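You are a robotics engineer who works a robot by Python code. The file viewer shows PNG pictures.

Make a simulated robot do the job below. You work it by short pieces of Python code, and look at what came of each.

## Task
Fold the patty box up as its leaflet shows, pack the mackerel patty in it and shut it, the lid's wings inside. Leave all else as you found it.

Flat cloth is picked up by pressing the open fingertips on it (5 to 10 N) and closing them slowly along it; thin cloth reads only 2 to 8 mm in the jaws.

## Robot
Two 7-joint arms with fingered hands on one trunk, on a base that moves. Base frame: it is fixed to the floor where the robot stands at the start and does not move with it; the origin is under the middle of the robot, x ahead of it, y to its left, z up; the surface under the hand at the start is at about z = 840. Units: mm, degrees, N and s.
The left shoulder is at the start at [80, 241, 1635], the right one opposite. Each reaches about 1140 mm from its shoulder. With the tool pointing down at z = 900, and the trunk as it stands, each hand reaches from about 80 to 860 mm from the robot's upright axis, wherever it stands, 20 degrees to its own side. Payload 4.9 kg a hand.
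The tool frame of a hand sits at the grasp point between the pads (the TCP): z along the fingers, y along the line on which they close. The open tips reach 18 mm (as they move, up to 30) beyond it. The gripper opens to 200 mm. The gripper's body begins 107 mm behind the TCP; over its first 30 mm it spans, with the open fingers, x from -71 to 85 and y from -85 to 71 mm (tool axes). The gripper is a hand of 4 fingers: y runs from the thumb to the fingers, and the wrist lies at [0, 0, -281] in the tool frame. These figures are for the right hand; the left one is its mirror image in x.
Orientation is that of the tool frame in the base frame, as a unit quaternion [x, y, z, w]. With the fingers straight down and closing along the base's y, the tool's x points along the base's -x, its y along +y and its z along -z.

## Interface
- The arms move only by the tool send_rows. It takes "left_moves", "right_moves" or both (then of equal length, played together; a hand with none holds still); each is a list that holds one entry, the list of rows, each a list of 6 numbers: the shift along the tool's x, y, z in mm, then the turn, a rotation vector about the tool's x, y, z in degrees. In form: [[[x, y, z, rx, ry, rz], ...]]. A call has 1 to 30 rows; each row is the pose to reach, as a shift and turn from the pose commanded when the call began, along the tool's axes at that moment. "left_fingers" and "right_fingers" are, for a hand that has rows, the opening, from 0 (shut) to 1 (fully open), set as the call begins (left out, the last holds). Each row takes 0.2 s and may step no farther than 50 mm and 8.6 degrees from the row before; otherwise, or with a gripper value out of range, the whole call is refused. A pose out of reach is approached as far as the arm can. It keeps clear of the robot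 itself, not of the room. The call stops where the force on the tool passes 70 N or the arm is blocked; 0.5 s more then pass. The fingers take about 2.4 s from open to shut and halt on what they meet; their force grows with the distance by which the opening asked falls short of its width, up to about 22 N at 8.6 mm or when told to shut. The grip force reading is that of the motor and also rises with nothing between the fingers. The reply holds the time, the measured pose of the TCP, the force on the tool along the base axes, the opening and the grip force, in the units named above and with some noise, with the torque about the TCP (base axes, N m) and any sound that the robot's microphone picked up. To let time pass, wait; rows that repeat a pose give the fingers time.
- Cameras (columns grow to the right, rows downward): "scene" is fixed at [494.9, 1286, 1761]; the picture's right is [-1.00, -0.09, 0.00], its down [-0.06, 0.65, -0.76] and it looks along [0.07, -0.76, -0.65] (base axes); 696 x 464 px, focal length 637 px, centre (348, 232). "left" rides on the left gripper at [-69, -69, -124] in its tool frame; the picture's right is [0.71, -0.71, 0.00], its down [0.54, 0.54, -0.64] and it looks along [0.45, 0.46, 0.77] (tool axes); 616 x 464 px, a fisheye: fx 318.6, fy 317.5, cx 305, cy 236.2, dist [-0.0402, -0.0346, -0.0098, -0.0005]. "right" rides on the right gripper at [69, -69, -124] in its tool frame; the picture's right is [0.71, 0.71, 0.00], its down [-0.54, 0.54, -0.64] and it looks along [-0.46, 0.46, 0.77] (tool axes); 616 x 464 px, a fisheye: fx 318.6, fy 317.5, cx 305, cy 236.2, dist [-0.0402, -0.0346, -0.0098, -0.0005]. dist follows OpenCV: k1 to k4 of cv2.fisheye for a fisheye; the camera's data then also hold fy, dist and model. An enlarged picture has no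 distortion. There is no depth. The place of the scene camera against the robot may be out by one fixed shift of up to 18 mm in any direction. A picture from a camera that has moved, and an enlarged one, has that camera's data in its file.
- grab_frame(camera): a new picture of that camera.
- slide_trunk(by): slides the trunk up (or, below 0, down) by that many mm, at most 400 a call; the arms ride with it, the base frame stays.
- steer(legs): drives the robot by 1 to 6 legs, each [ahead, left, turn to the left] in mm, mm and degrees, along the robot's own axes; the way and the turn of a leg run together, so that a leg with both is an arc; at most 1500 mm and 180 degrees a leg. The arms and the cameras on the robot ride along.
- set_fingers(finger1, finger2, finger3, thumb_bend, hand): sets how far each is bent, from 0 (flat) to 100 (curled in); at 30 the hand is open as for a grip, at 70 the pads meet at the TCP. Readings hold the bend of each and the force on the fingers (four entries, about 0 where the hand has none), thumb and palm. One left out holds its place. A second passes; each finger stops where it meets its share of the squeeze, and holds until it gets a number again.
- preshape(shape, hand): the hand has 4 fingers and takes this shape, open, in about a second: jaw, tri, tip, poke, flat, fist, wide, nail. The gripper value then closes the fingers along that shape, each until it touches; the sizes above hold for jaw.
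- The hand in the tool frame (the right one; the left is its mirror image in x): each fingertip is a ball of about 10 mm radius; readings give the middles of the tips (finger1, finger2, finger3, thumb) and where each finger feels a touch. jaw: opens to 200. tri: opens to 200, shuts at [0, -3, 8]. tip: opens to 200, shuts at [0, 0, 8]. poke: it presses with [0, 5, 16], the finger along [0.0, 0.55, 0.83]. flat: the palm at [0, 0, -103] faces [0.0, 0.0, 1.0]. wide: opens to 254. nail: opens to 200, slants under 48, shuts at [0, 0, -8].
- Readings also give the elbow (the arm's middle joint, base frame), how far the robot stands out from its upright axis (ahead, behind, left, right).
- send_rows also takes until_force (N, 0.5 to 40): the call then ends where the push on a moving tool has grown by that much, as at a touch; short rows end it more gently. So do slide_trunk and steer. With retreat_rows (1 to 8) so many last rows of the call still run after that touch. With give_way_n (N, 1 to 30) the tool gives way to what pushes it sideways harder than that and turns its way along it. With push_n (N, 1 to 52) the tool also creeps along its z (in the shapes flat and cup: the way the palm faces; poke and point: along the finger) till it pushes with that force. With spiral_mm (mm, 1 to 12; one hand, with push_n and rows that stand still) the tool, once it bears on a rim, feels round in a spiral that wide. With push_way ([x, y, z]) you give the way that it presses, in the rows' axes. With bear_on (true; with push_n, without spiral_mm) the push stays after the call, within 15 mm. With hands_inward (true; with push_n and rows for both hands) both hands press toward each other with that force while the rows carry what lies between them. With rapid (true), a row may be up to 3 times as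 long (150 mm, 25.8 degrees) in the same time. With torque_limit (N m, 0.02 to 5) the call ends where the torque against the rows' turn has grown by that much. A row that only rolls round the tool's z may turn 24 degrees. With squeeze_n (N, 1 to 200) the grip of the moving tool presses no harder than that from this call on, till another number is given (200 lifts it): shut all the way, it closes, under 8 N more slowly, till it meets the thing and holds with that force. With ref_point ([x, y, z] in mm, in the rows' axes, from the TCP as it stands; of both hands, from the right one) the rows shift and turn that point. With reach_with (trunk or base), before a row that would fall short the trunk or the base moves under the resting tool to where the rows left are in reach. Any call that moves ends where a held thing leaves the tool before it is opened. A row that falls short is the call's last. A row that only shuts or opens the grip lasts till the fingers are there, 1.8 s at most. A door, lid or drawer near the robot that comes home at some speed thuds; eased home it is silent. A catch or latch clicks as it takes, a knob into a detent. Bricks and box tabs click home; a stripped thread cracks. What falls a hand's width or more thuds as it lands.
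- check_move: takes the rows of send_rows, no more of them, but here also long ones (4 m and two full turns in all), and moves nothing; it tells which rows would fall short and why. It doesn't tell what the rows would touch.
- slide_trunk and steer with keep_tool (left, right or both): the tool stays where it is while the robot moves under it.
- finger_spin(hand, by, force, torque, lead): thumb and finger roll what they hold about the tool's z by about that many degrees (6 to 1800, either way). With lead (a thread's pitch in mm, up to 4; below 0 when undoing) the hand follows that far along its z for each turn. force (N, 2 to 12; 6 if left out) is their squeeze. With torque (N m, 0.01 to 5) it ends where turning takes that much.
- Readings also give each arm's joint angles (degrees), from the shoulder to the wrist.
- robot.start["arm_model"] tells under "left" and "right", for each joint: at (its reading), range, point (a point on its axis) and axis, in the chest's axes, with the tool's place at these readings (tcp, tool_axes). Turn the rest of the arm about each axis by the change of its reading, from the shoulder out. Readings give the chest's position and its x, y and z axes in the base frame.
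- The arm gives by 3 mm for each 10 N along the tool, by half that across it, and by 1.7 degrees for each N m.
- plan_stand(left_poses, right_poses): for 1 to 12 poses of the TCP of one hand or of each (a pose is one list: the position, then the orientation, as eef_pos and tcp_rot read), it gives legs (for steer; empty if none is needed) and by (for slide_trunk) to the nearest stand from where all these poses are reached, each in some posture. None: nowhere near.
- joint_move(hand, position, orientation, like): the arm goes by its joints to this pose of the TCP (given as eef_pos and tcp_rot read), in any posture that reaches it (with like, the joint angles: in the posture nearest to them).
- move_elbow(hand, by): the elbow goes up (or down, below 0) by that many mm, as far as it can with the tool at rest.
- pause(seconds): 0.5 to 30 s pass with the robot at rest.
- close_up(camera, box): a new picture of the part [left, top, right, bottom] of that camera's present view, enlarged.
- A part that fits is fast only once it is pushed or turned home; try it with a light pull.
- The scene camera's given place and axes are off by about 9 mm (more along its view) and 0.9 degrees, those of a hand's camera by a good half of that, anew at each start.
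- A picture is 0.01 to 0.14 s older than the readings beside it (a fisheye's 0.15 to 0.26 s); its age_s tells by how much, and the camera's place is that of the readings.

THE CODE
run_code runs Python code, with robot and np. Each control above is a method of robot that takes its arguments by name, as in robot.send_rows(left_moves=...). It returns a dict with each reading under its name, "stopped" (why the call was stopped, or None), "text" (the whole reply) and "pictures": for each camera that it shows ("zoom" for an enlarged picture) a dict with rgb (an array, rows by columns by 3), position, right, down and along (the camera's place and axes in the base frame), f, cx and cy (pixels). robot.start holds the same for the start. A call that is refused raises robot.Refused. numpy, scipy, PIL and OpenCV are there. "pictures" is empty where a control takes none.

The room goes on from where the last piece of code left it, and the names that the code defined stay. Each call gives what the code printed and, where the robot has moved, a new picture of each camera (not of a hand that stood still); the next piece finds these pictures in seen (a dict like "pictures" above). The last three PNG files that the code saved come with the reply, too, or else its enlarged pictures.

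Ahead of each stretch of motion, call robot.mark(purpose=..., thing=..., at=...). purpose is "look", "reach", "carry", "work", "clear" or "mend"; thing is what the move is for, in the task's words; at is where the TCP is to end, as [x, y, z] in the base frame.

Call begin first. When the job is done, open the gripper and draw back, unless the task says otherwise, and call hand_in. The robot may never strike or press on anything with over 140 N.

Request:
begin()

```text
The code runs in /workdir/runs/start0.
time: 0.0
left_eef_pos: [324.7, 686.2, 1042.4]
left_tcp_rot: [-0.001, 1.0, -0.001, -0.001]
left_ft_force: [0.1, -0.8, -0.1]
left_moment: [0.06, -0.01, -0.04]
left_finger_gap: 200.1
left_gripper_force: 0.1
left_shape: jaw
left_bend: [30.0, 30.0, 30.0, 30.0]
left_finger forces: [0.1, 0.0, 0.0, 0.0, 0.0, 0.0]
left_fingertips: [[-110.0, -0.2, 7.5], [-0.1, 109.6, 7.9], [110.1, -0.4, 8.2], [0.6, -109.8, 8.8]]
left_joint angles: [-1.6, 39.9, 92.9, 104.5, -40.4, -99.2, -10.0]
left_elbow: [364.1, 277.0, 1288.9]
right_eef_pos: [578.0, -104.4, 968.7]
right_tcp_rot: [0.0, 1.0, -0.001, -0.001]
right_ft_force: [-0.8, -0.7, -0.1]
right_moment: [-0.02, -0.01, -0.02]
right_finger_gap: 199.9
right_gripper_force: 0.2
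right_shape: jaw
right_bend: [30.0, 30.0, 30.0, 30.0]
right_finger forces: [0.0, 0.1, 0.0, 0.0, 0.0, 0.0]
right_fingertips: [[109.2, -0.3, 7.8], [-0.1, 108.8, 8.3], [-109.3, -0.3, 8.5], [-0.2, -109.7, 7.6]]
right_joint angles: [-24.8, 7.8, 10.7, 95.6, -1.5, -103.1, -76.1]
right_elbow: [175.1, -207.6, 1197.1]
trunk travel left (down, up): [-652.0, 188.0]
robot x, y, heading: [-1.7, 2.0, 0.2]
stands out: [698.0, 300.0, 808.0, 342.0]
chest position: [5.1, 1.8, 1635.5]
chest axes: [[1.0, 0.0, -0.0033], [0.0, 1.0, -0.0014], [0.0033, 0.0014, 1.0]]
at 0 s; pictures: scene, right, left
```

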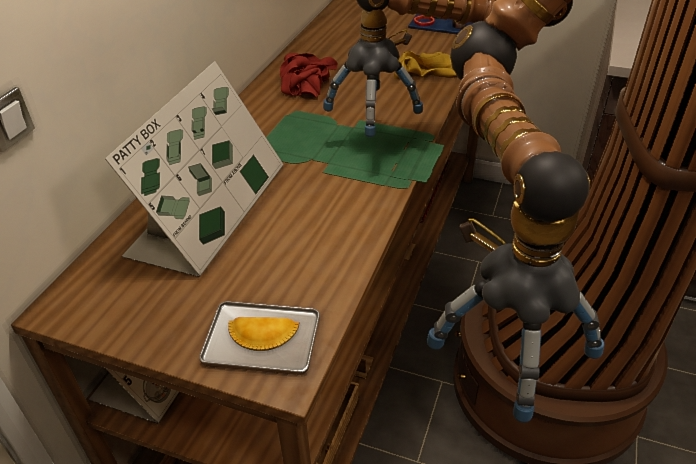

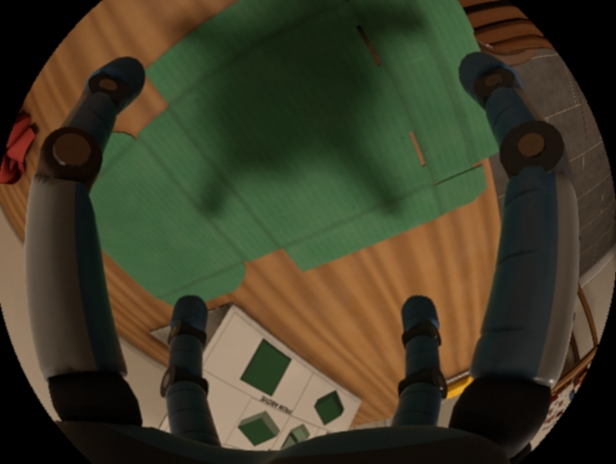

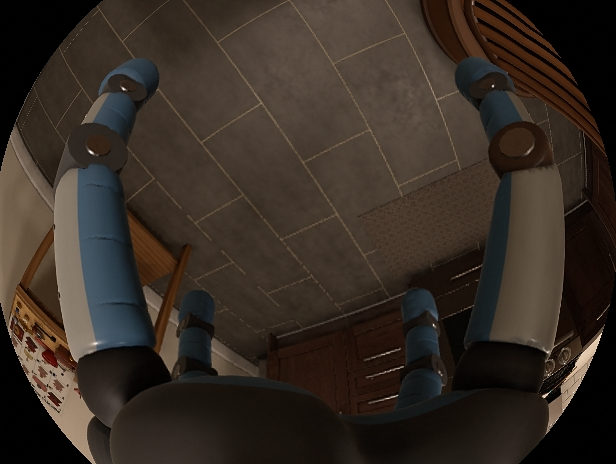

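```python
from PIL import Image
import cv2, os
print(robot.start.keys())
for k,v in robot.start['pictures'].items():
    print(k, {a:b for a,b in v.items() if a!='rgb'})
print(robot.start['arm_model'])
r=robot.close_up(camera='scene', box=[100,55,290,280])
Image.fromarray(r['pictures']['zoom']['rgb']).save('leaflet.png')
print(r['pictures']['zoom']['rgb'].shape)
r=robot.close_up(camera='scene', box=[255,90,455,210])
Image.fromarray(r['pictures']['zoom']['rgb']).save('blank.png')
print({a:b for a,b in r['pictures']['zoom'].items() if a!='rgb'})
```

```text
dict_keys(['stopped', 'text', 'time', 'left_eef_pos', 'left_tcp_rot', 'left_ft_force', 'left_moment', 'left_finger_gap', 'left_gripper_force', 'left_shape', 'left_bend', 'left_finger forces', 'left_fingertips', 'left_joint angles', 'left_elbow', 'right_eef_pos', 'right_tcp_rot', 'right_ft_force', 'right_moment', 'right_finger_gap', 'right_gripper_force', 'right_shape', 'right_bend', 'right_finger forces', 'right_fingertips', 'right_joint angles', 'right_elbow', 'trunk travel left (down, up)', 'robot x, y, heading', 'stands out', 'chest position', 'chest axes', 'pictures', 'arm_model'])
scene {'position': array([ 494.9, 1286. , 1761. ]), 'right': array([-0.9956, -0.0938,  0.    ]), 'down': array([-0.061 ,  0.6476, -0.7595]), 'along': array([ 0.0713, -0.7562, -0.6505]), 'f': 637.4, 'cx': 348.0, 'cy': 232.0, 'age_s': 0.048}
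right {'position': array([ 508.3, -174.6, 1094. ]), 'right': array([-0.707 ,  0.7073, -0.0011]), 'down': array([0.5422, 0.5429, 0.6413]), 'along': array([ 0.4541,  0.4528, -0.7673]), 'f': 318.6, 'cx': 305.0, 'cy': 236.2, 'fy': 317.5, 'dist': array([-0.0402, -0.0346, -0.0098, -0.0005]), 'model': 'fisheye', 'age_s': 0.205}
left {'position': array([ 395.2,  617.6, 1165. ]), 'right': array([-0.7064, -0.7078,  0.0017]), 'down': array([-0.541 ,  0.5416,  0.6436]), 'along': array([-0.4563,  0.4537, -0.7655]), 'f': 318.6, 'cx': 305.0, 'cy': 236.2, 'fy': 317.5, 'dist': array([-0.0402, -0.0346, -0.0098, -0.0005]), 'model': 'fisheye', 'age_s': 0.171}
{'left': {'at': [-1.59, 39.92, 92.91, 104.47, -40.36, -99.22, -9.98], 'range': [[-107.0, 107.0], [-66.0, 124.0], [-147.0, 147.0], [2.0, 147.0], [-164.0, 164.0], [-115.0, 115.0], [-172.0, 172.0]], 'point': [[74.2, 238.5, 111.0], [74.6, 238.6, 0.7], [161.0, 236.4, -101.9], [362.1, 272.5, -342.6], [365.1, 410.6, -352.3], [316.9, 683.4, -307.1], [317.3, 683.5, -377.1]], 'axis': [[-0.0033, -0.0014, 1.0], [-0.0277, -0.9996, -0.0015], [-0.644, 0.0167, 0.7648], [0.7649, 0.0286, 0.6435], [0.1718, -0.9719, -0.1609], [0.9849, 0.1731, 0.0058], [-0.0056, -0.0016, 1.0]], 'slides': [False, False, False, False, False, False, False], 'tcp': [318.5, 683.9, -587.8], 'tool_axes': [[-1.0, 0.0002, -0.0056], [0.0002, 1.0, 0.0016], [0.0056, 0.0016, -1.0]]}, 'right': {'at': [-24.76, 7.77, 10.66, 95.6, -1.48, -103.11, -76.14], 'range': [[-107.0, 107.0], [-66.0, 124.0], [-147.0, 147.0], [2.0, 147.0], [-164.0, 164.0], [-115.0, 115.0], [-172.0, 172.0]], 'point': [[74.2, -243.4, 110.4], [74.6, -243.3, 0.0], [91.5, -235.5, -132.8], [170.8, -207.4, -437.2], [304.6, -173.3, -446.7], [569.7, -107.9, -381.4], [570.1, -107.8, -451.4]], 'axis': [[0.0033, 0.0014, -1.0], [0.4188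, -0.9081, 0.0001], [0.1261, 0.0581, -0.9903], [0.2452, -0.9691, -0.0256], [0.9443, 0.2328, 0.2325], [0.2394, -0.9709, -0.0004], [0.0055, 0.0018, -1.0]], 'slides': [False, False, False, False, False, False, False], 'tcp': [571.2, -107.4, -662.1], 'tool_axes': [[-1.0, 0.0001, -0.0055], [0.0001, 1.0, 0.0018], [0.0055, 0.0018, -1.0]]}}
(464, 696, 3)
{'position': array([ 494.9, 1286. , 1761. ]), 'right': array([-0.9956, -0.0938,  0.    ]), 'down': array([-0.061 ,  0.6476, -0.7595]), 'along': array([ 0.0713, -0.7562, -0.6505]), 'f': 2218.2, 'cx': 323.6, 'cy': 517.4, 'age_s': 0.048}
at 0 s; pictures: leaflet.png, blank.png
```

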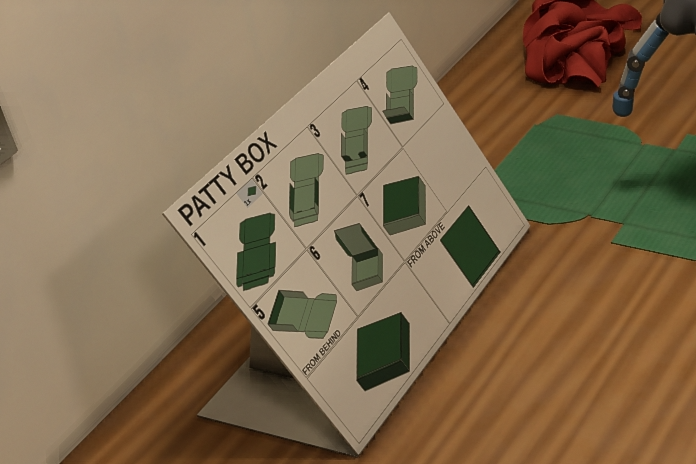

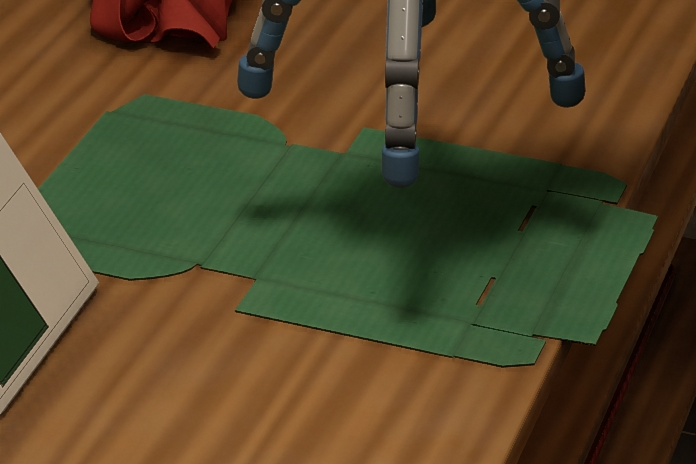

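```python
def zoom(cam, box, name=None):
    r=robot.close_up(camera=cam, box=[int(b) for b in box])
    p=r['pictures']['zoom']
    if name: Image.fromarray(p['rgb']).save(name)
    return p
# rectify the leaflet from averaged zooms
acc=[]
p=zoom('scene',[130,135,210,215],'z1.png')
p=zoom('scene',[160,75,240,175],'z2.png')
p=zoom('scene',[180,130,275,250],'z3.png')
```

```text
at 0 s; pictures: z1.png, z2.png, z3.png
```

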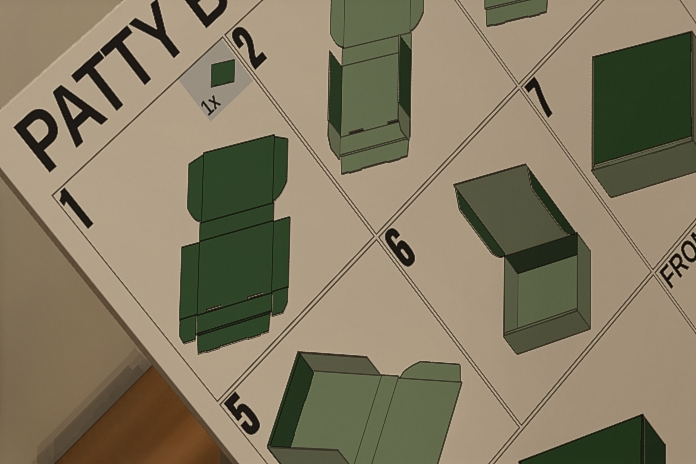

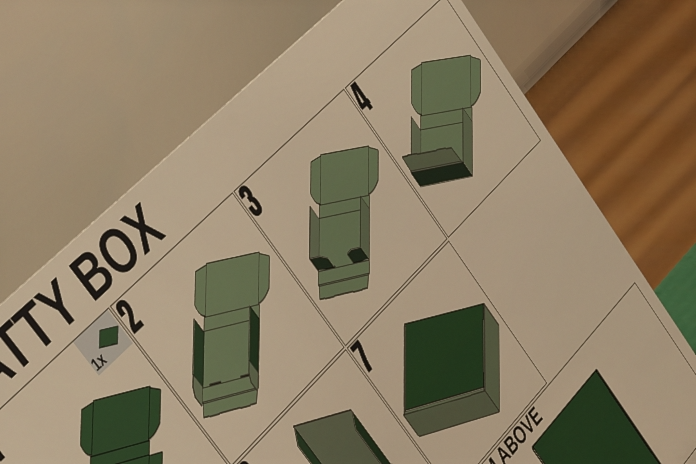

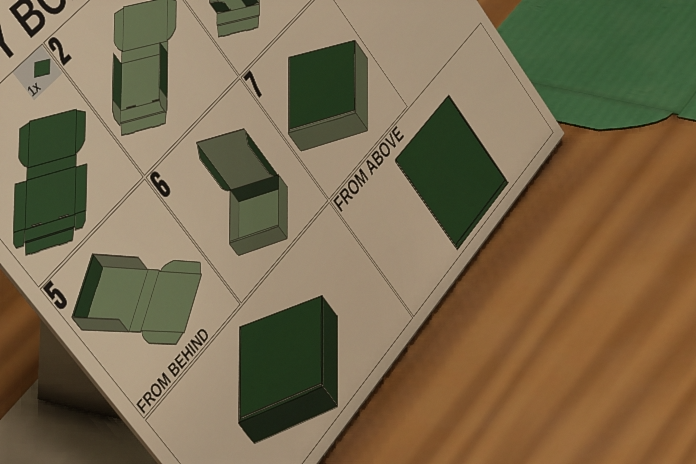

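```python
def proj(p, P):
    P=np.atleast_2d(np.array(P,float)); d=P-p['position']
    x=d@p['right']; y=d@p['down']; z=d@p['along']
    if p.get('model')=='fisheye':
        r=np.hypot(x,y); th=np.arctan2(r,z); k=p['dist']
        td=th*(1+k[0]*th**2+k[1]*th**4+k[2]*th**6+k[3]*th**8)
        s=td/np.maximum(r,1e-9)
        return np.stack([p['cx']+p['f']*x*s, p['cy']+p['fy']*y*s],1)
    return np.stack([p['cx']+p['f']*x/z, p['cy']+p.get('fy',p['f'])*y/z],1)
def ray(p, uv):
    u,v=uv
    x=(u-p['cx'])/p['f']; y=(v-p['cy'])/p.get('fy',p['f'])
    if p.get('model')=='fisheye':
        td=np.hypot(x,y); k=p['dist']; th=td
        for _ in range(30):
            th-= (th*(1+k[0]*th**2+k[1]*th**4+k[2]*th**6+k[3]*th**8)-td)/(1+3*k[0]*th**2+5*k[1]*th**4+7*k[2]*th**6+9*k[3]*th**8)
        s=np.sin(th)/max(td,1e-9); d=np.array([x*s,y*s,np.cos(th)])
    else: d=np.array([x,y,1.])
    D=d[0]*p['right']+d[1]*p['down']+d[2]*p['along']
    return D/np.linalg.norm(D)
def hit(p,uv,z=840):
    D=ray(p,uv); t=(z-p['position'][2])/D[2]; return p['position']+t*D
S=robot.start['pictures']['scene']
# mosaic of the leaflet
src=np.float32([[106,158],[216,61],[284,166],[201,276]])
W,H=1400,1150
Hm=cv2.getPerspectiveTransform(np.float32([[0,0],[W,0],[W,H],[0,H]]),src)
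gx,gy=np.meshgrid(np.arange(W),np.arange(H))
pts=cv2.perspectiveTransform(np.stack([gx,gy],-1).astype(np.float32).reshape(-1,1,2),Hm).reshape(H,W,2)
out=np.zeros((H,W,3)); wt=np.zeros((H,W))
for x0 in (100,180):
  for y0 in (55,105,155,205):
    p=zoom('scene',[x0,y0,x0+116,y0+77])
    u=(pts[...,0]-S['cx'])/S['f']*p['f']+p['cx']; v=(pts[...,1]-S['cy'])/S['f']*p['f']+p['cy']
    m=(u>1)&(u<694)&(v>1)&(v<462)
    im=cv2.remap(p['rgb'],u.astype(np.float32),v.astype(np.float32),cv2.INTER_CUBIC)
    out+=im*m[...,None]; wt+=m
out=(out/np.maximum(wt,1)[...,None])
Image.fromarray(np.clip(out*1.4,0,255).astype(np.uint8)).save('leaf_rect.png')
def topview(p,x0,x1,y0,y1,z=840,s=2.0):
    # image: up = +x, left = +y
    xs=np.arange(x1,x0,-1/s); ys=np.arange(y1,y0,-1/s)
    Y,X=np.meshgrid(ys,xs)
    uv=proj(p,np.stack([X.ravel(),Y.ravel(),np.full(X.size,z)],1)).reshape(X.shape+(2,)).astype(np.float32)
    im=cv2.remap(p['rgb'],uv[...,0],uv[...,1],cv2.INTER_CUBIC)
    return im
def grid(im,x0,x1,y0,y1,s,step=50):
    im=im.copy()
    for x in range(int(np.ceil(x0/step)*step),int(x1),step):
        r=int((x1-x)*s); cv2.line(im,(0,r),(12,r),(255,255,0),1); cv2.putText(im,str(x),(14,r+4),cv2.FONT_HERSHEY_SIMPLEX,0.4,(255,255,0),1)
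        for y in range(int(np.ceil(y0/step)*step),int(y1),step):
            c=int((y1-y)*s); cv2.drawMarker(im,(c,r),(255,255,0),cv2.MARKER_CROSS,5,1)
    for y in range(int(np.ceil(y0/step)*step),int(y1),step):
        c=int((y1-y)*s); cv2.putText(im,str(y),(c-12,12),cv2.FONT_HERSHEY_SIMPLEX,0.4,(255,255,0),1)
    return im
pz=zoom('scene',[255,90,455,210])
ext=(350,900,-300,100)
a=grid(topview(pz,*ext,s=2),*ext,2)
b=grid(topview(robot.start['pictures']['right'],*ext,s=2),*ext,2)
Image.fromarray(np.hstack([a,b])).save('top.png')
```

```text
at 0 s; pictures: leaf_rect.png, top.png
```

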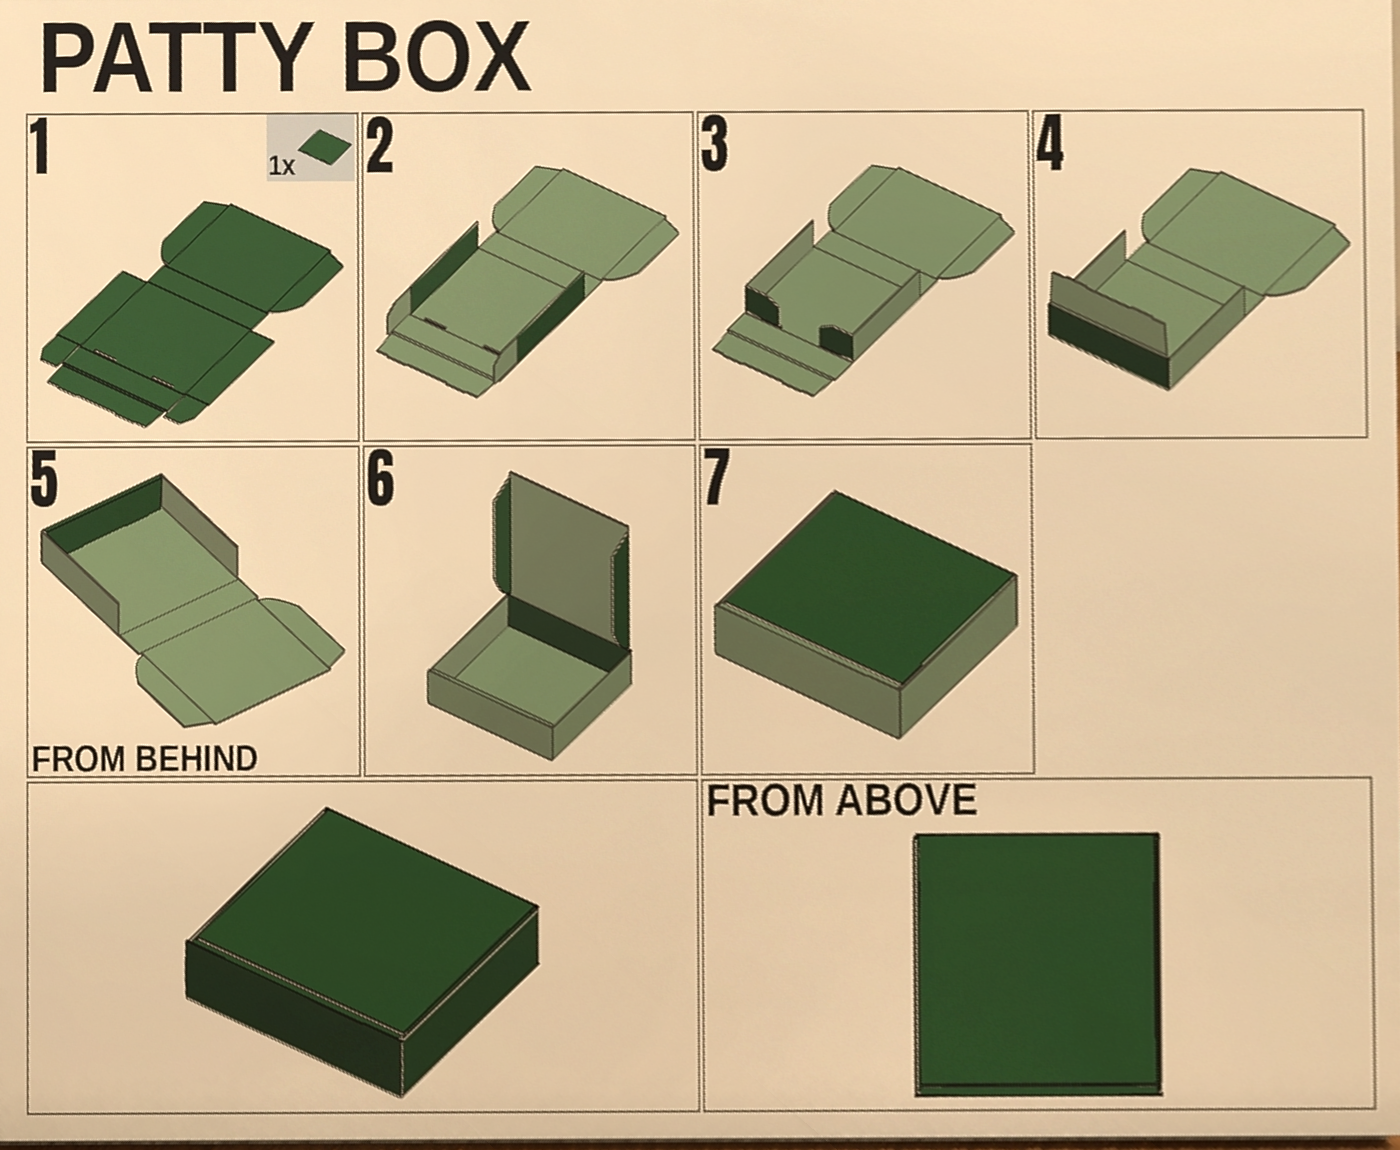

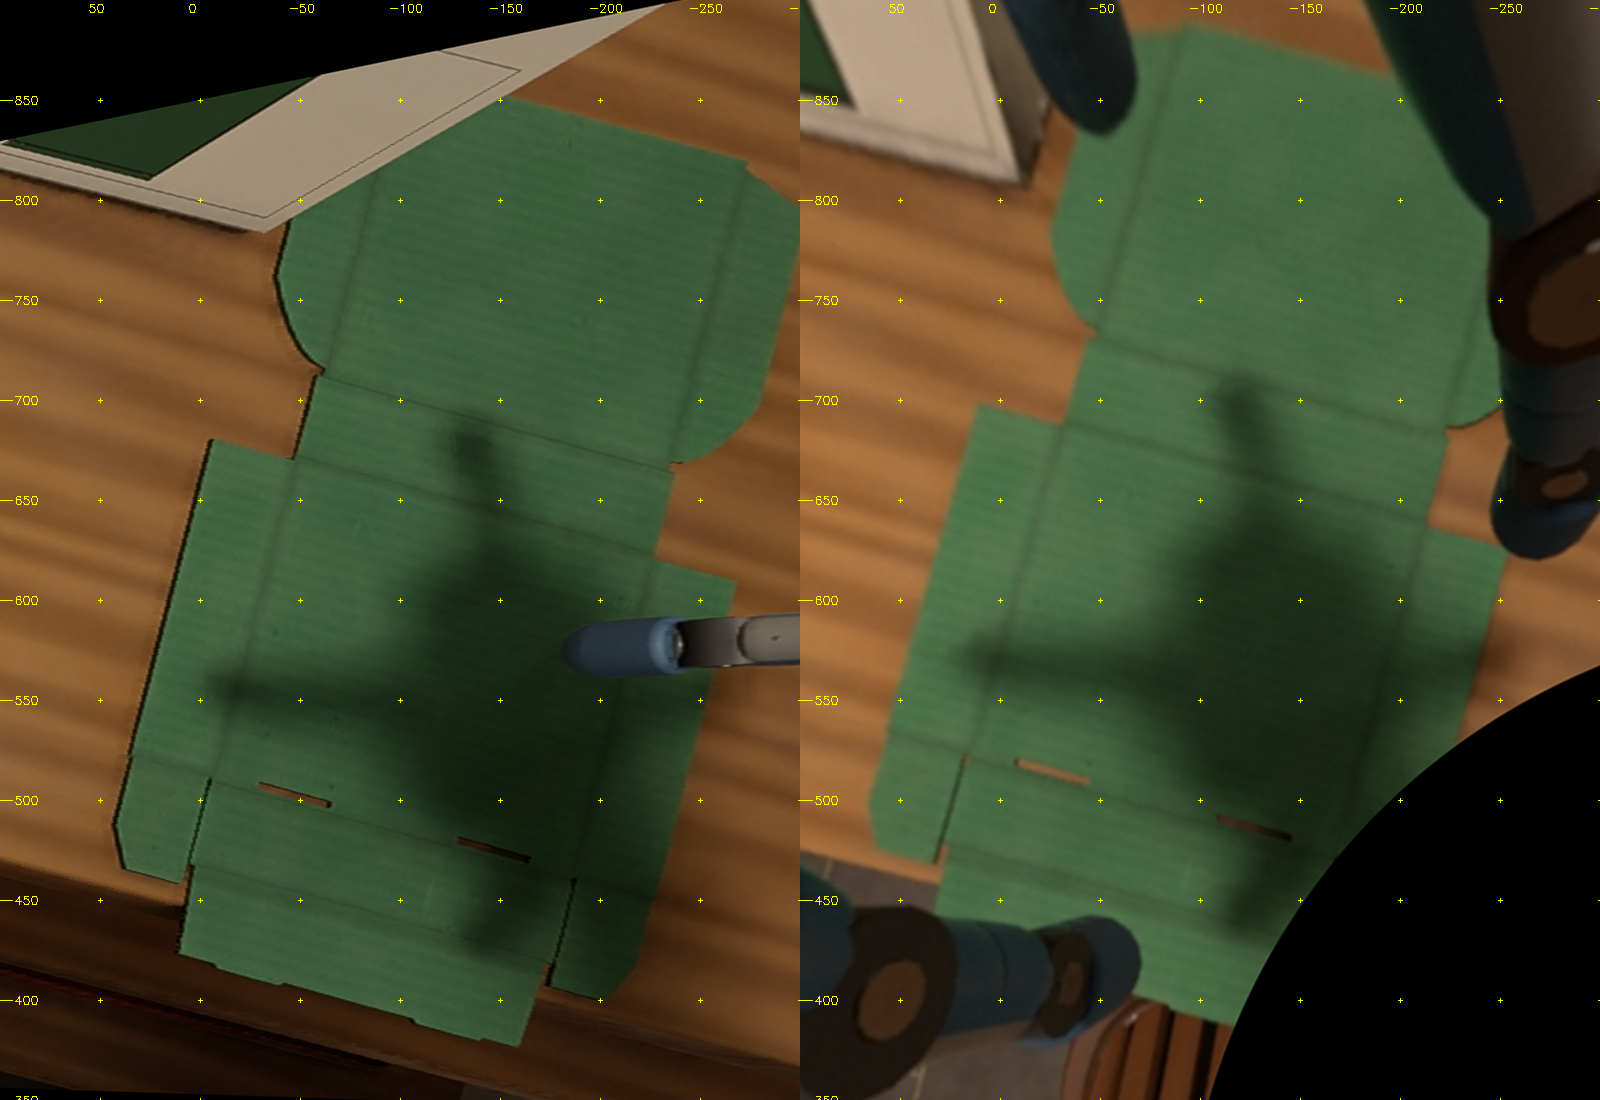

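```python
pa=zoom('scene',[385,135,455,195],'z1.png')
pb=zoom('scene',[270,135,350,190],'z2.png')
pc=zoom('right',[330,90,510,230],'z3.png')
```

```text
at 0 s; pictures: z1.png, z2.png, z3.png
```

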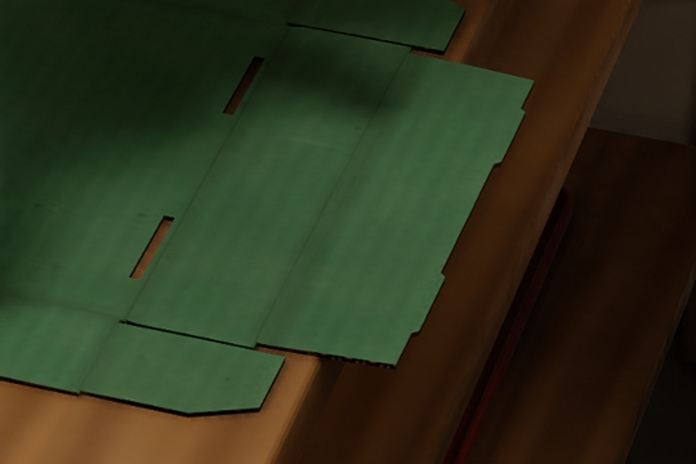

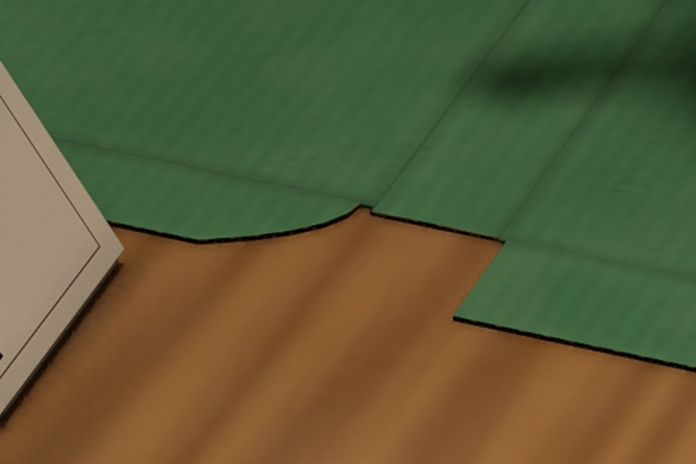

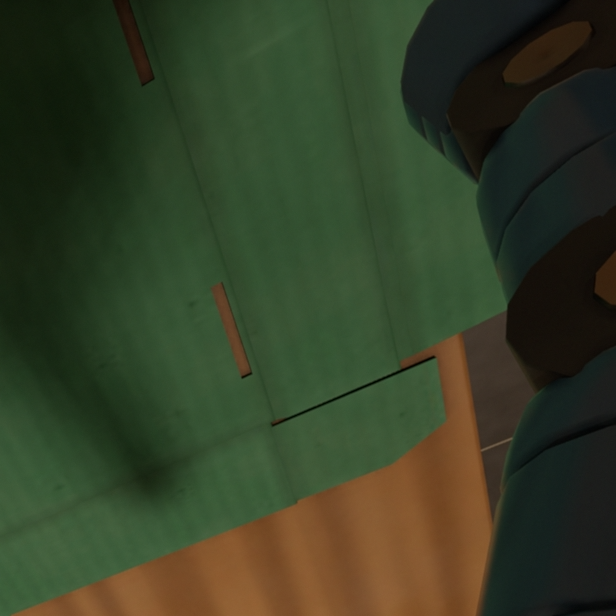

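```python
pd=zoom('scene',[190,290,330,385],'z1.png')
pe=zoom('scene',[410,220,620,430],'z2.png')
pf=zoom('right',[140,190,340,330],'z3.png')
```

```text
at 0 s; pictures: z1.png, z2.png, z3.png
```

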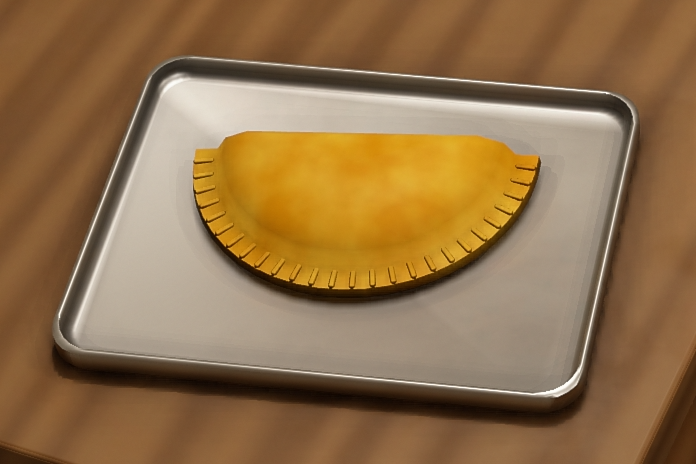

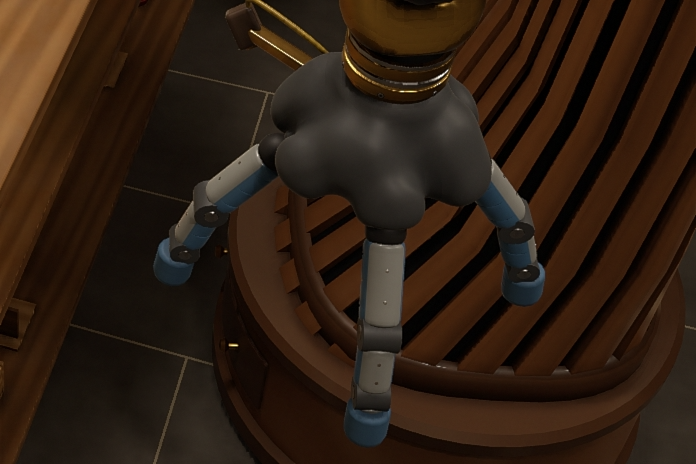

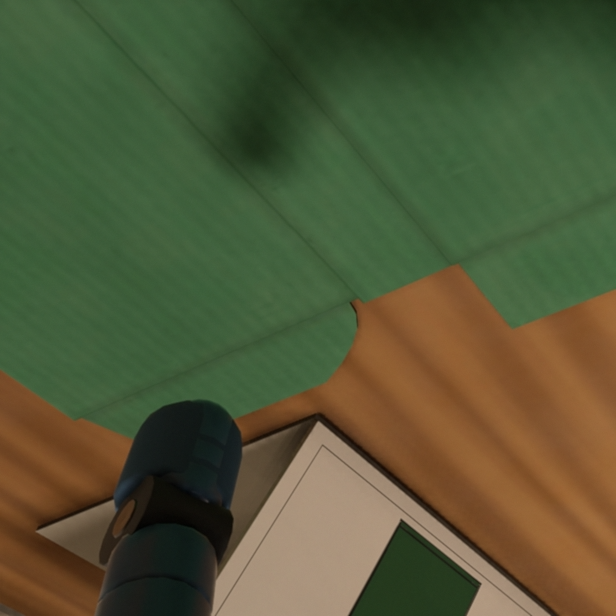

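```python
from scipy.spatial.transform import Rotation as Rot
ext=(300,1200,-800,800)
S=robot.grab_frame(camera='scene')['pictures']['scene']
a=grid(topview(S,*ext,s=1),*ext,1,step=100)
Image.fromarray(a).save('top.png')
st=robot.start
def tips_world(st,h):
    R=Rot.from_quat(st[h+'_tcp_rot']).as_matrix()
    return np.array(st[h+'_eef_pos'])+np.array(st[h+'_fingertips'])@R.T
for h,pp in (('right',pz),('left',pe)):
    print(h,tips_world(st,h).round(1)); print(proj(pp,tips_world(st,h)).round(1))
Rr=robot.start['pictures']['right']
print(proj(Rr,tips_world(st,'right')).round(1))
pr=zoom('scene',[310,0,440,140],'z1.png'); print(proj(pr,tips_world(st,'right')).round(1))
pr2=zoom('scene',[310,80,436,150],'z2.png'); print(proj(pr2,tips_world(st,'right')).round(1))
```

```text
right [[ 468.8 -104.7  961.1]
 [ 578.1    4.4  960.2]
 [ 687.3 -104.7  960. ]
 [ 578.2 -214.1  961.3]]
[[544.6 105.5]
 [379.1 181.1]
 [238.2  92.4]
 [400.8  24.2]]
left [[ 434.7  686.2 1034.7]
 [ 324.6  795.8 1034.3]
 [ 214.6  685.6 1034.4]
 [ 324.3  576.4 1033.8]]
[[156.6 281.5]
 [344.2 441.4]
 [500.  306.2]
 [312.8 172.1]]
[[473.4  87.4]
 [412.4 304.2]
 [198.3 304. ]
 [137.1  87.4]]
[[469.  376.7]
 [311.3 448.6]
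 [177.2 364.1]
 [332.  299.2]]
[[560.7 224.6]
 [297.9 344.4]
 [ 74.3 203.6]
 [332.4  95.4]]
at 0 s; pictures: top.png, z1.png, z2.png
```

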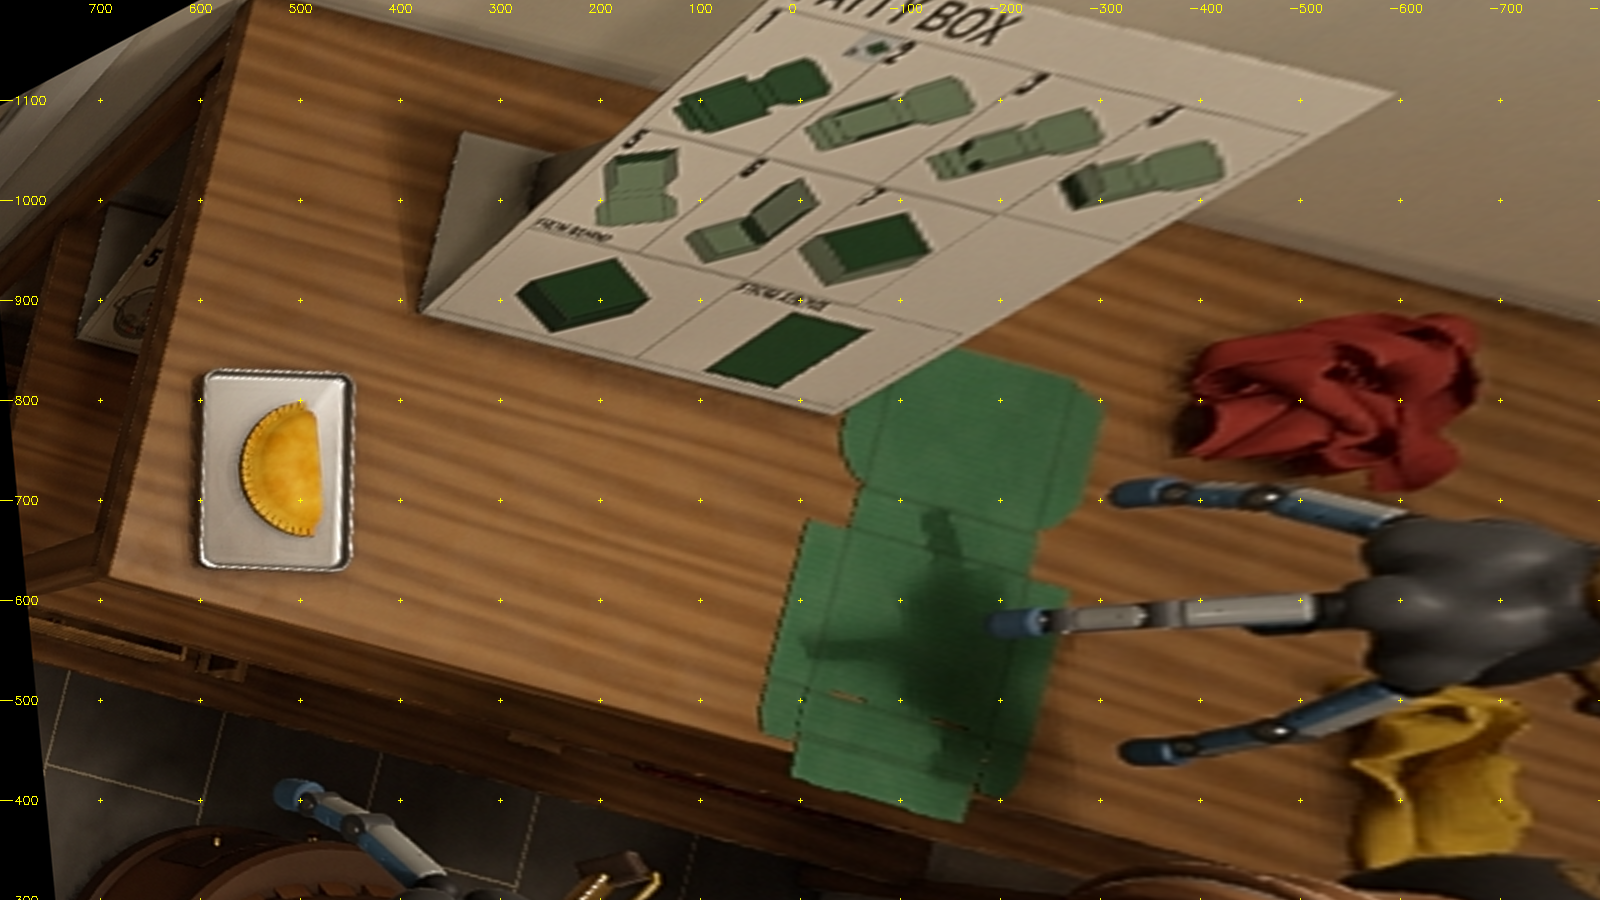

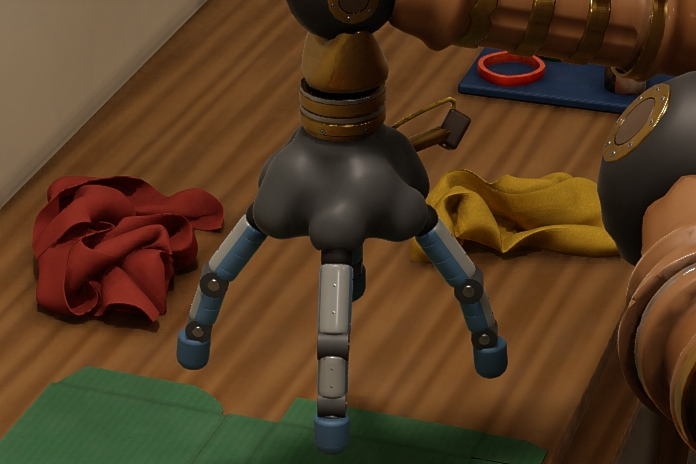

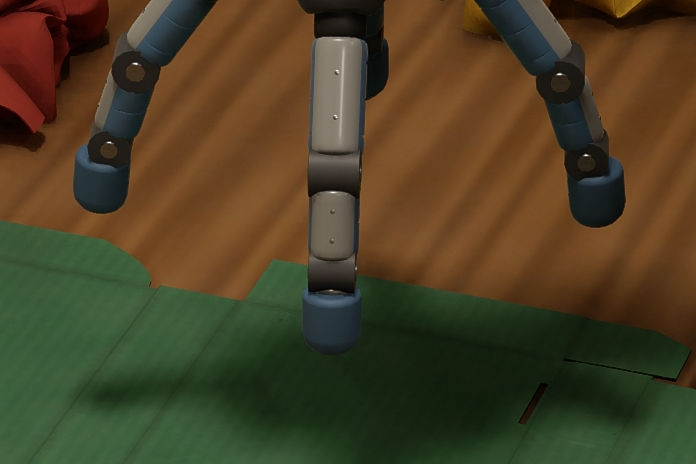

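```python
def sample(p,P):
    uv=proj(p,P.reshape(-1,3)).reshape(P.shape[:-1]+(2,)).astype(np.float32)
    h,w=p['rgb'].shape[:2]
    z=(P-p['position'])@p['along']
    m=(uv[...,0]>1)&(uv[...,0]<w-2)&(uv[...,1]>1)&(uv[...,1]<h-2)&(z>0)
    return cv2.remap(p['rgb'],uv[...,0],uv[...,1],cv2.INTER_CUBIC),m
def frame(o,ang):
    a=np.radians(ang); return np.array(o,float),np.array([[np.cos(a),-np.sin(a),0],[np.sin(a),np.cos(a),0],[0,0,1]])
def plane_pts(F,u0,u1,v0,v1,z,s):
    us=np.arange(u1,u0,-1/s); vs=np.arange(v1,v0,-1/s)
    V,U=np.meshgrid(vs,us)
    return np.stack([U,V,np.full(U.shape,z)],-1)@F[1].T+F[0]
def mosaic(ps,F,ext,z=0,s=2.5):
    P=plane_pts(F,*ext,z,s); out=np.zeros(P.shape); wt=np.zeros(P.shape[:2])
    for p in ps:
        im,m=sample(p,P); out+=im*m[...,None]; wt+=m
    return (out/np.maximum(wt,1)[...,None]).astype(np.uint8)
SZ0=[zoom('scene',[x,y,x+116,y+77]) for x in (255,345) for y in (95,125)]
RZ0=[zoom('right',[x,y,x+150,y+150]) for x in (70,170,270,370) for y in (0,90,180)]
F0=frame([494,-83,841.6],-14.3)
ext=(-110,400,-150,150)
a=grid(mosaic(SZ0,frame([485,-97,841.6],-15),ext),*ext,2.5)
b=grid(mosaic(RZ0,F0,ext),*ext,2.5)
Image.fromarray(np.clip(np.hstack([a,b])*1.3,0,255).astype(np.uint8)).save('top.png')
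```

```text
at 0 s; pictures: top.png
```

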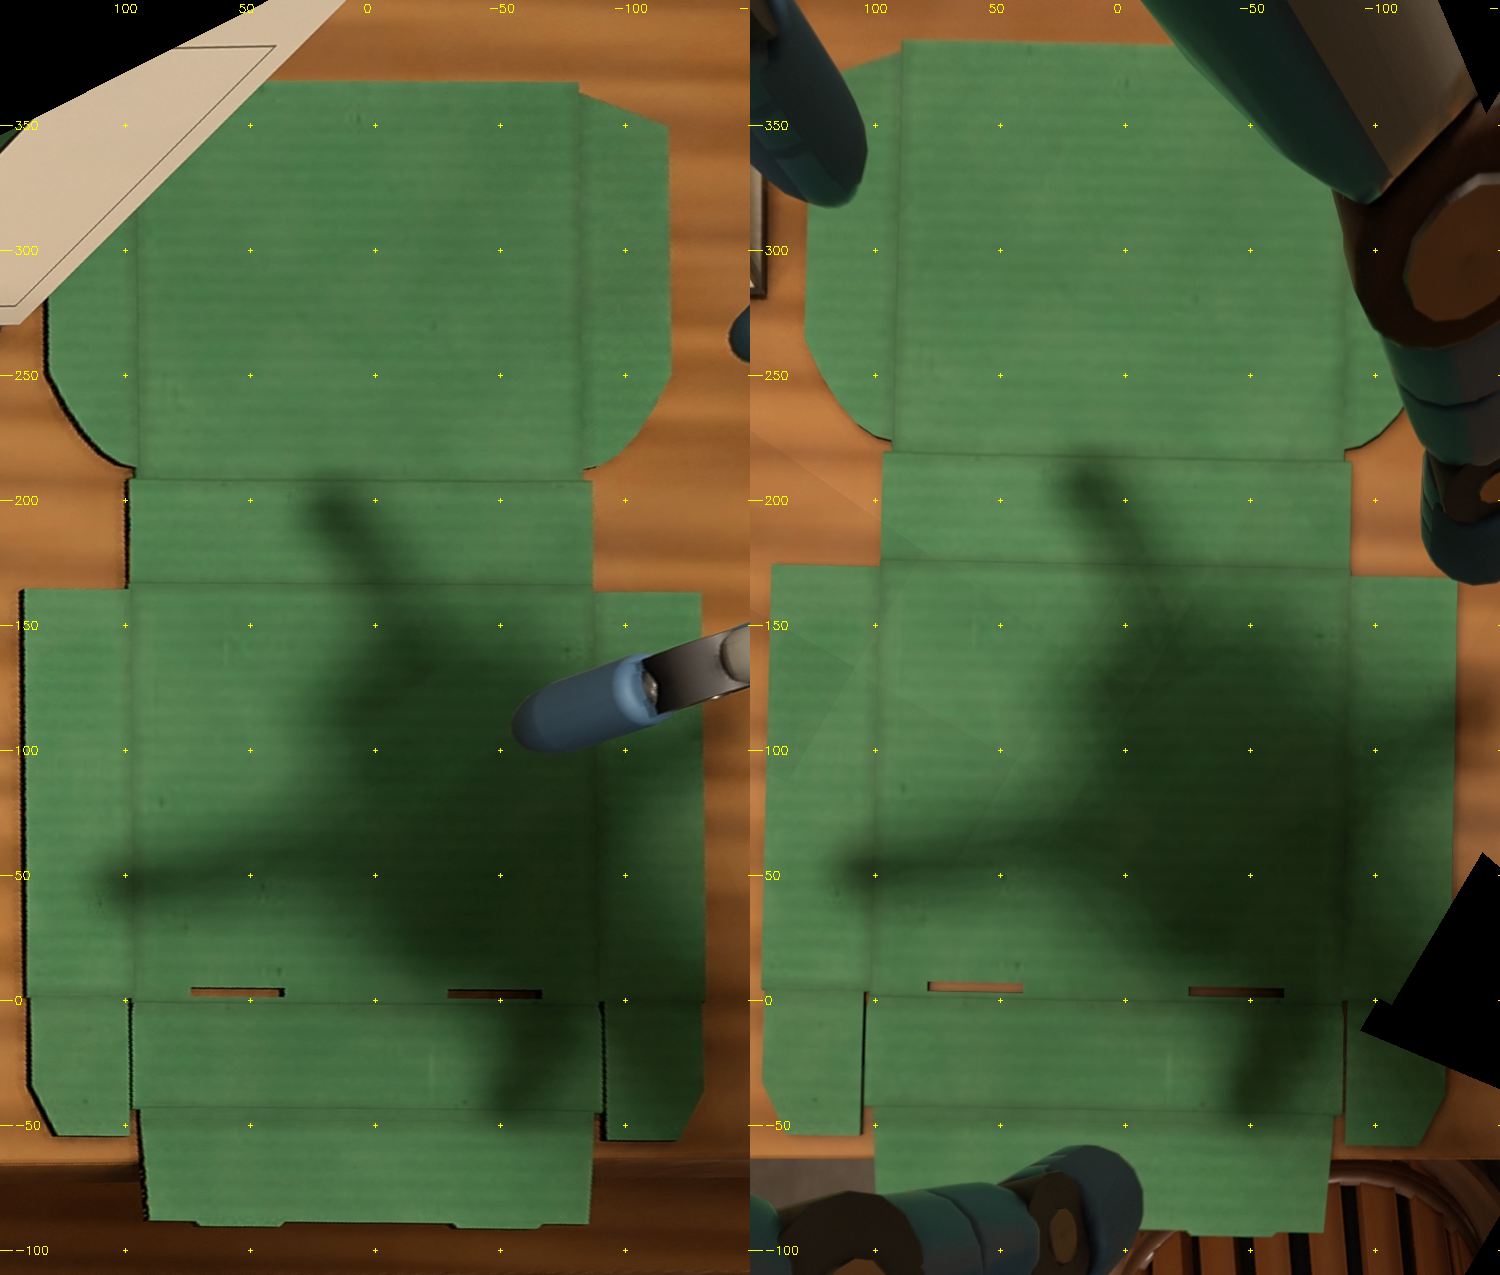

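```python
from scipy.optimize import least_squares
AM=robot.start['arm_model']
def fk(h,q,chest=(np.zeros(3),np.eye(3)),pts=False):
    m=AM[h]; R=np.eye(3); t=np.zeros(3); P=[]
    for i in range(7):
        p=np.array(m['point'][i]); a=np.array(m['axis'][i]); a=a/np.linalg.norm(a)
        P.append(R@p+t)
        Ri=Rot.from_rotvec(a*np.radians(q[i]-m['at'][i])).as_matrix()
        t=R@(p-Ri@p)+t; R=R@Ri
    pos=R@np.array(m['tcp'])+t; Rt=R@np.array(m['tool_axes']).T
    pos=chest[1]@pos+chest[0]; Rt=chest[1]@Rt
    if pts: return pos,Rt,np.array(P)@chest[1].T+chest[0]
    return pos,Rt
def ik(h,pos,R,q0,chest):
    rg=np.array(AM[h]['range']); q0=np.clip(np.array(q0,float),rg[:,0]+1,rg[:,1]-1)
    mid=rg.mean(1); half=(rg[:,1]-rg[:,0])/2
    def f(q):
        p,Rq=fk(h,q,chest)
        return np.r_[p-pos,300*Rot.from_matrix(Rq@R.T).as_rotvec(),0.01*(q-q0),2*((q-mid)/half)**5]
    s=least_squares(f,q0,bounds=(rg[:,0],rg[:,1]))
    return s.x,np.linalg.norm(s.fun[:6])
def Rz(a): return Rot.from_euler('z',a,degrees=True).as_matrix()
def hand_R(ydir,tilt=0,tdir=None):
    """tool y heading ydir (deg) when vertical; then fingers tilted by tilt toward heading tdir"""
    R=Rz(ydir-90)@np.diag([-1.,1,-1])
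    if tdir is None: tdir=ydir
    ax=np.array([np.sin(np.radians(tdir)),-np.cos(np.radians(tdir)),0])
    return Rot.from_rotvec(ax*np.radians(tilt)).as_matrix()@R
print(hand_R(0,45)[:,2], hand_R(90).round(2))
# box frame after the slide; robot at (ru,rv) facing +u; z from the table
def test(ru,rv,dz=0):
    ch=(np.array([ru+5,rv,795.+dz]),np.eye(3))
    qn={'right':[-25,8,10,95,0,-103,-40],'left':[25,8,-10,95,0,-103,40]}
    ql=None
    poses=[('right','land',[204,0,30],hand_R(135)),('right','hold',[100,0,30],hand_R(135)),
      ('left','side0',[20,130,-12],hand_R(-75,45)),('left','ear',[0,55,30],hand_R(0,45)),
      ('left','hold',[100,0,30],hand_R(-135)),
      ('right','side0',[20,-130,-12],hand_R(75,45)),('right','ear',[0,-55,30],hand_R(0,45)),
      ('right','front0',[-70,0,-15],hand_R(0,45)),('right','pinch',[0,0,35],hand_R(0)),
      ('left','lid',[300,100,20],hand_R(-90,45)),('left','patty',[165,640,30],hand_R(-70))]
    for h,n,p,R in poses:
        q0=AM[h]['at'] if h=='right' else [-25,8,10,95,0,-103,-40]
        best=None
        for q0 in ([AM[h]['at']] if h=='right' else [[60,10,0,95,0,-100,0],[-60,10,0,95,0,-100,0],AM[h]['at']]):
            q,e=ik(h,np.array(p,float),R,q0,ch)
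            if best is None or e<best[1]-0.5: best=(q,e)
        q,e=best
        print(h,n,q.round(0),round(e,1),fk(h,q,ch,True)[2][3].round(0))
test(-394,-46); print(); test(-500,40)
print(proj(S,[[0,0,840],[0,0,1000],[150,0,1000],[200,0,1000],[150,0,840],[200,0,840]]))
```

```text
[ 0.70710678  0.         -0.70710678] [[-1.  0.  0.]
 [ 0.  1.  0.]
 [ 0.  0. -1.]]
right land [ -28.   19.   -2.   66.    1.  -85. -105.] 0.0 [-151. -201.  386.]
right hold [ -34.    6.   -1.   83.    0.  -89. -100.] 0.0 [-238. -237.  356.]
left side0 [  27.  -14.   -2.   86.   44.  -84. -110.] 0.0 [-376.  160.  352.]
left ear [ 22. -42. -22. 104. -20. -21.   6.] 0.0 [-557.   80.  435.]
left hold [ -42.    0.   17.   90.    0.  -90. -110.] 0.0 [-274.  175.  349.]
right side0 [-10. -18.  10.  89.  51. -67. -94.] 0.0 [-410. -314.  357.]
right ear [-17. -27. -25.  99. -53. -46.  64.] 0.0 [-479. -321.  378.]
right front0 [-37. -20. -27.  88. -58. -59.  87.] 0.0 [-419. -343.  362.]
right pinch [-34.  -4.  -8.  95.  -0. -92.  42.] 0.0 [-307. -277.  346.]
left lid [  12.   32.   -7.   32.   50.  -77. -114.] 0.0 [-48. 246. 438.]
left patty [  56.   31.  -26.   50.   13.  -78. -106.] 0.0 [-151.  400.  433.]

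right land [ -16.   30.   -3.   49.    2.  -79. -116.] 0.0 [-173. -128.  428.]
right hold [ -22.   14.    0.   73.   -0.  -87. -114.] 0.0 [-283. -149.  371.]
left side0 [ 34.  -5. -25.  77.  45. -74. -98.] 0.0 [-410.  265.  347.]
left ear [ 33. -30. -42.  94. -38. -29.  24.] 0.0 [-568.  149.  392.]
left hold [ -25.   19.   -5.   67.    2.  -85. -106.] 0.0 [-256.  199.  385.]
right side0 [ -10.   -3.   26.   75.   47.  -79. -103.] 0.0 [-400. -217.  347.]
right ear [ 40. -34. -34.  98. -13. -26.  -8.] 0.0 [-574.  -44.  404.]
right front0 [ 49. -44. -33.  91.   0. -12. -33.] 0.0 [-588.   26.  447.]
right pinch [-32.   1.   6.  90.  -0. -91.  26.] 0.0 [-373. -179.  349.]
left lid [   2.   45.  -14.   11.   62.  -61. -114.] 45.9 [-72. 283. 512.]
left patty [ 40.  38. -22.  37.  14. -73. -96.] 0.0 [-176.  462.  467.]
[[602.47470222 189.21400982]
 [620.96751505 132.02295917]
 [552.97398451 128.72202712]
 [530.53291089 127.63256378]
 [539.18355265 185.7397755 ]
 [518.28052589 184.59234789]]
at 0 s; pictures: none, as the robot has not moved
```

```python
from scipy.spatial.transform import Slerp
from scipy.interpolate import PchipInterpolator
ST=robot.start; LOG=[]
def meas(h,st=None):
    st=st or ST
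    return np.array(st[h+'_eef_pos'],float),Rot.from_quat(st[h+'_tcp_rot']).as_matrix()
CMD={h:meas(h) for h in ('left','right')}
def upd(r):
    global ST
    ST={**ST,**r}; LOG.append({k:v for k,v in r.items() if k!='pictures'}); return r
def sync(h,comp=False):
    p,R=meas(h)
    if comp:
        f=R.T@np.array(ST[h+'_ft_force']); p=p-R@(f*np.array([.15,.15,.3]))
    CMD[h]=(p,R)
def torows(h,poses):
    p0,R0=CMD[h]
    return [[float(x) for x in np.r_[R0.T@(p-p0),np.degrees(Rot.from_matrix(R0.T@R).as_rotvec())]] for p,R in poses]
def path(start,wps,mm=40,deg=7.5,n=None,ease=True,smooth=True):
    W=[start]+list(wps)
    P=np.array([w[0] for w in W],float); Rs=Rot.from_matrix(np.array([w[1] for w in W]))
    d=[max(np.linalg.norm(P[i+1]-P[i])/mm,np.degrees((Rs[i].inv()*Rs[i+1]).magnitude())/deg,1e-3) for i in range(len(W)-1)]
    s=np.r_[0,np.cumsum(d)]
    if n is None: n=max(1,int(np.ceil(s[-1]))+(1 if ease and s[-1]>2 else 0))
    w=np.ones(n)
    if ease and n>3: w[0]=w[-1]=0.5
    t=np.cumsum(w)/w.sum()*s[-1]; t[-1]=s[-1]; t=np.minimum(t,s[-1])
    pp=PchipInterpolator(s,P)(t) if smooth and len(W)>2 else np.stack([np.interp(t,s,P[:,k]) for k in range(3)],1)
    RR=Slerp(s,Rs)(t).as_matrix()
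    return list(zip(pp,RR))
def show(r=None,hs=('left','right')):
    r=r or ST
    print('t',r.get('time'),'stopped:',r.get('stopped'),'| sound:',[v for k,v in r.items() if 'sound' in k or 'heard' in k])
    for h in hs:
        print(' ',h,'pos',r[h+'_eef_pos'],'box',tobox(r[h+'_eef_pos']).round(1),'F',r[h+'_ft_force'],'gap',r[h+'_finger_gap'],'ff',r[h+'_finger forces'],'q',r[h+'_joint angles'])
def go(left=None,right=None,check=False,**kw):
    n=max(len(x) for x in (left,right) if x)
    a={}
    L={}
    for h,x in (('left',left),('right',right)):
        if x:
            x=list(x)+[x[-1]]*(n-len(x)); L[h]=x; a[h+'_moves']=[torows(h,x)]
    if check:
        r=robot.check_move(**a); print(r['text']); return r
    r=upd(robot.send_rows(**a,**kw))
    for h in L:
        if r['stopped'] or 'push_n' in kw or 'give_way_n' in kw: sync(h,True)
        else: CMD[h]=L[h][-1]
    return r
BOX=[np.array([497.4,-81.2,840.]),-15.1]
def B(u,v,z): return BOX[0]+Rz(BOX[1])@np.array([u,v,z],float)
def tobox(p): return (np.array(p,float)-BOX[0])@Rz(BOX[1])
def HR(ydir,tilt=0,tdir=None): return Rz(BOX[1])@hand_R(ydir,tilt,tdir)
pR=path(CMD['right'],[(B(100,0,52),HR(135))],mm=20,deg=6)
print(len(pR))
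go(right=pR,check=True)
pL=path(CMD['left'],[(np.array([380,430,1020.]),HR(15,20,-60)),(B(-85,260,90),HR(-75,45))],deg=8)
print(len(pL)); go(left=pL,check=True)
```

```text
6
every row is in reach
right fingertips at the last pose, as now bent (base frame): [[498.0, -163.0, 884.0], [538.0, -14.0, 885.0], [687.0, -54.0, 885.0], [648.0, -204.0, 885.0]]
24
every row is in reach
left fingertips at the last pose, as now bent (base frame): [[372.0, 186.0, 925.0], [481.0, 108.0, 1003.0], [592.0, 185.0, 925.0], [482.0, 264.0, 847.0]]
at 0 s; pictures: scene
```

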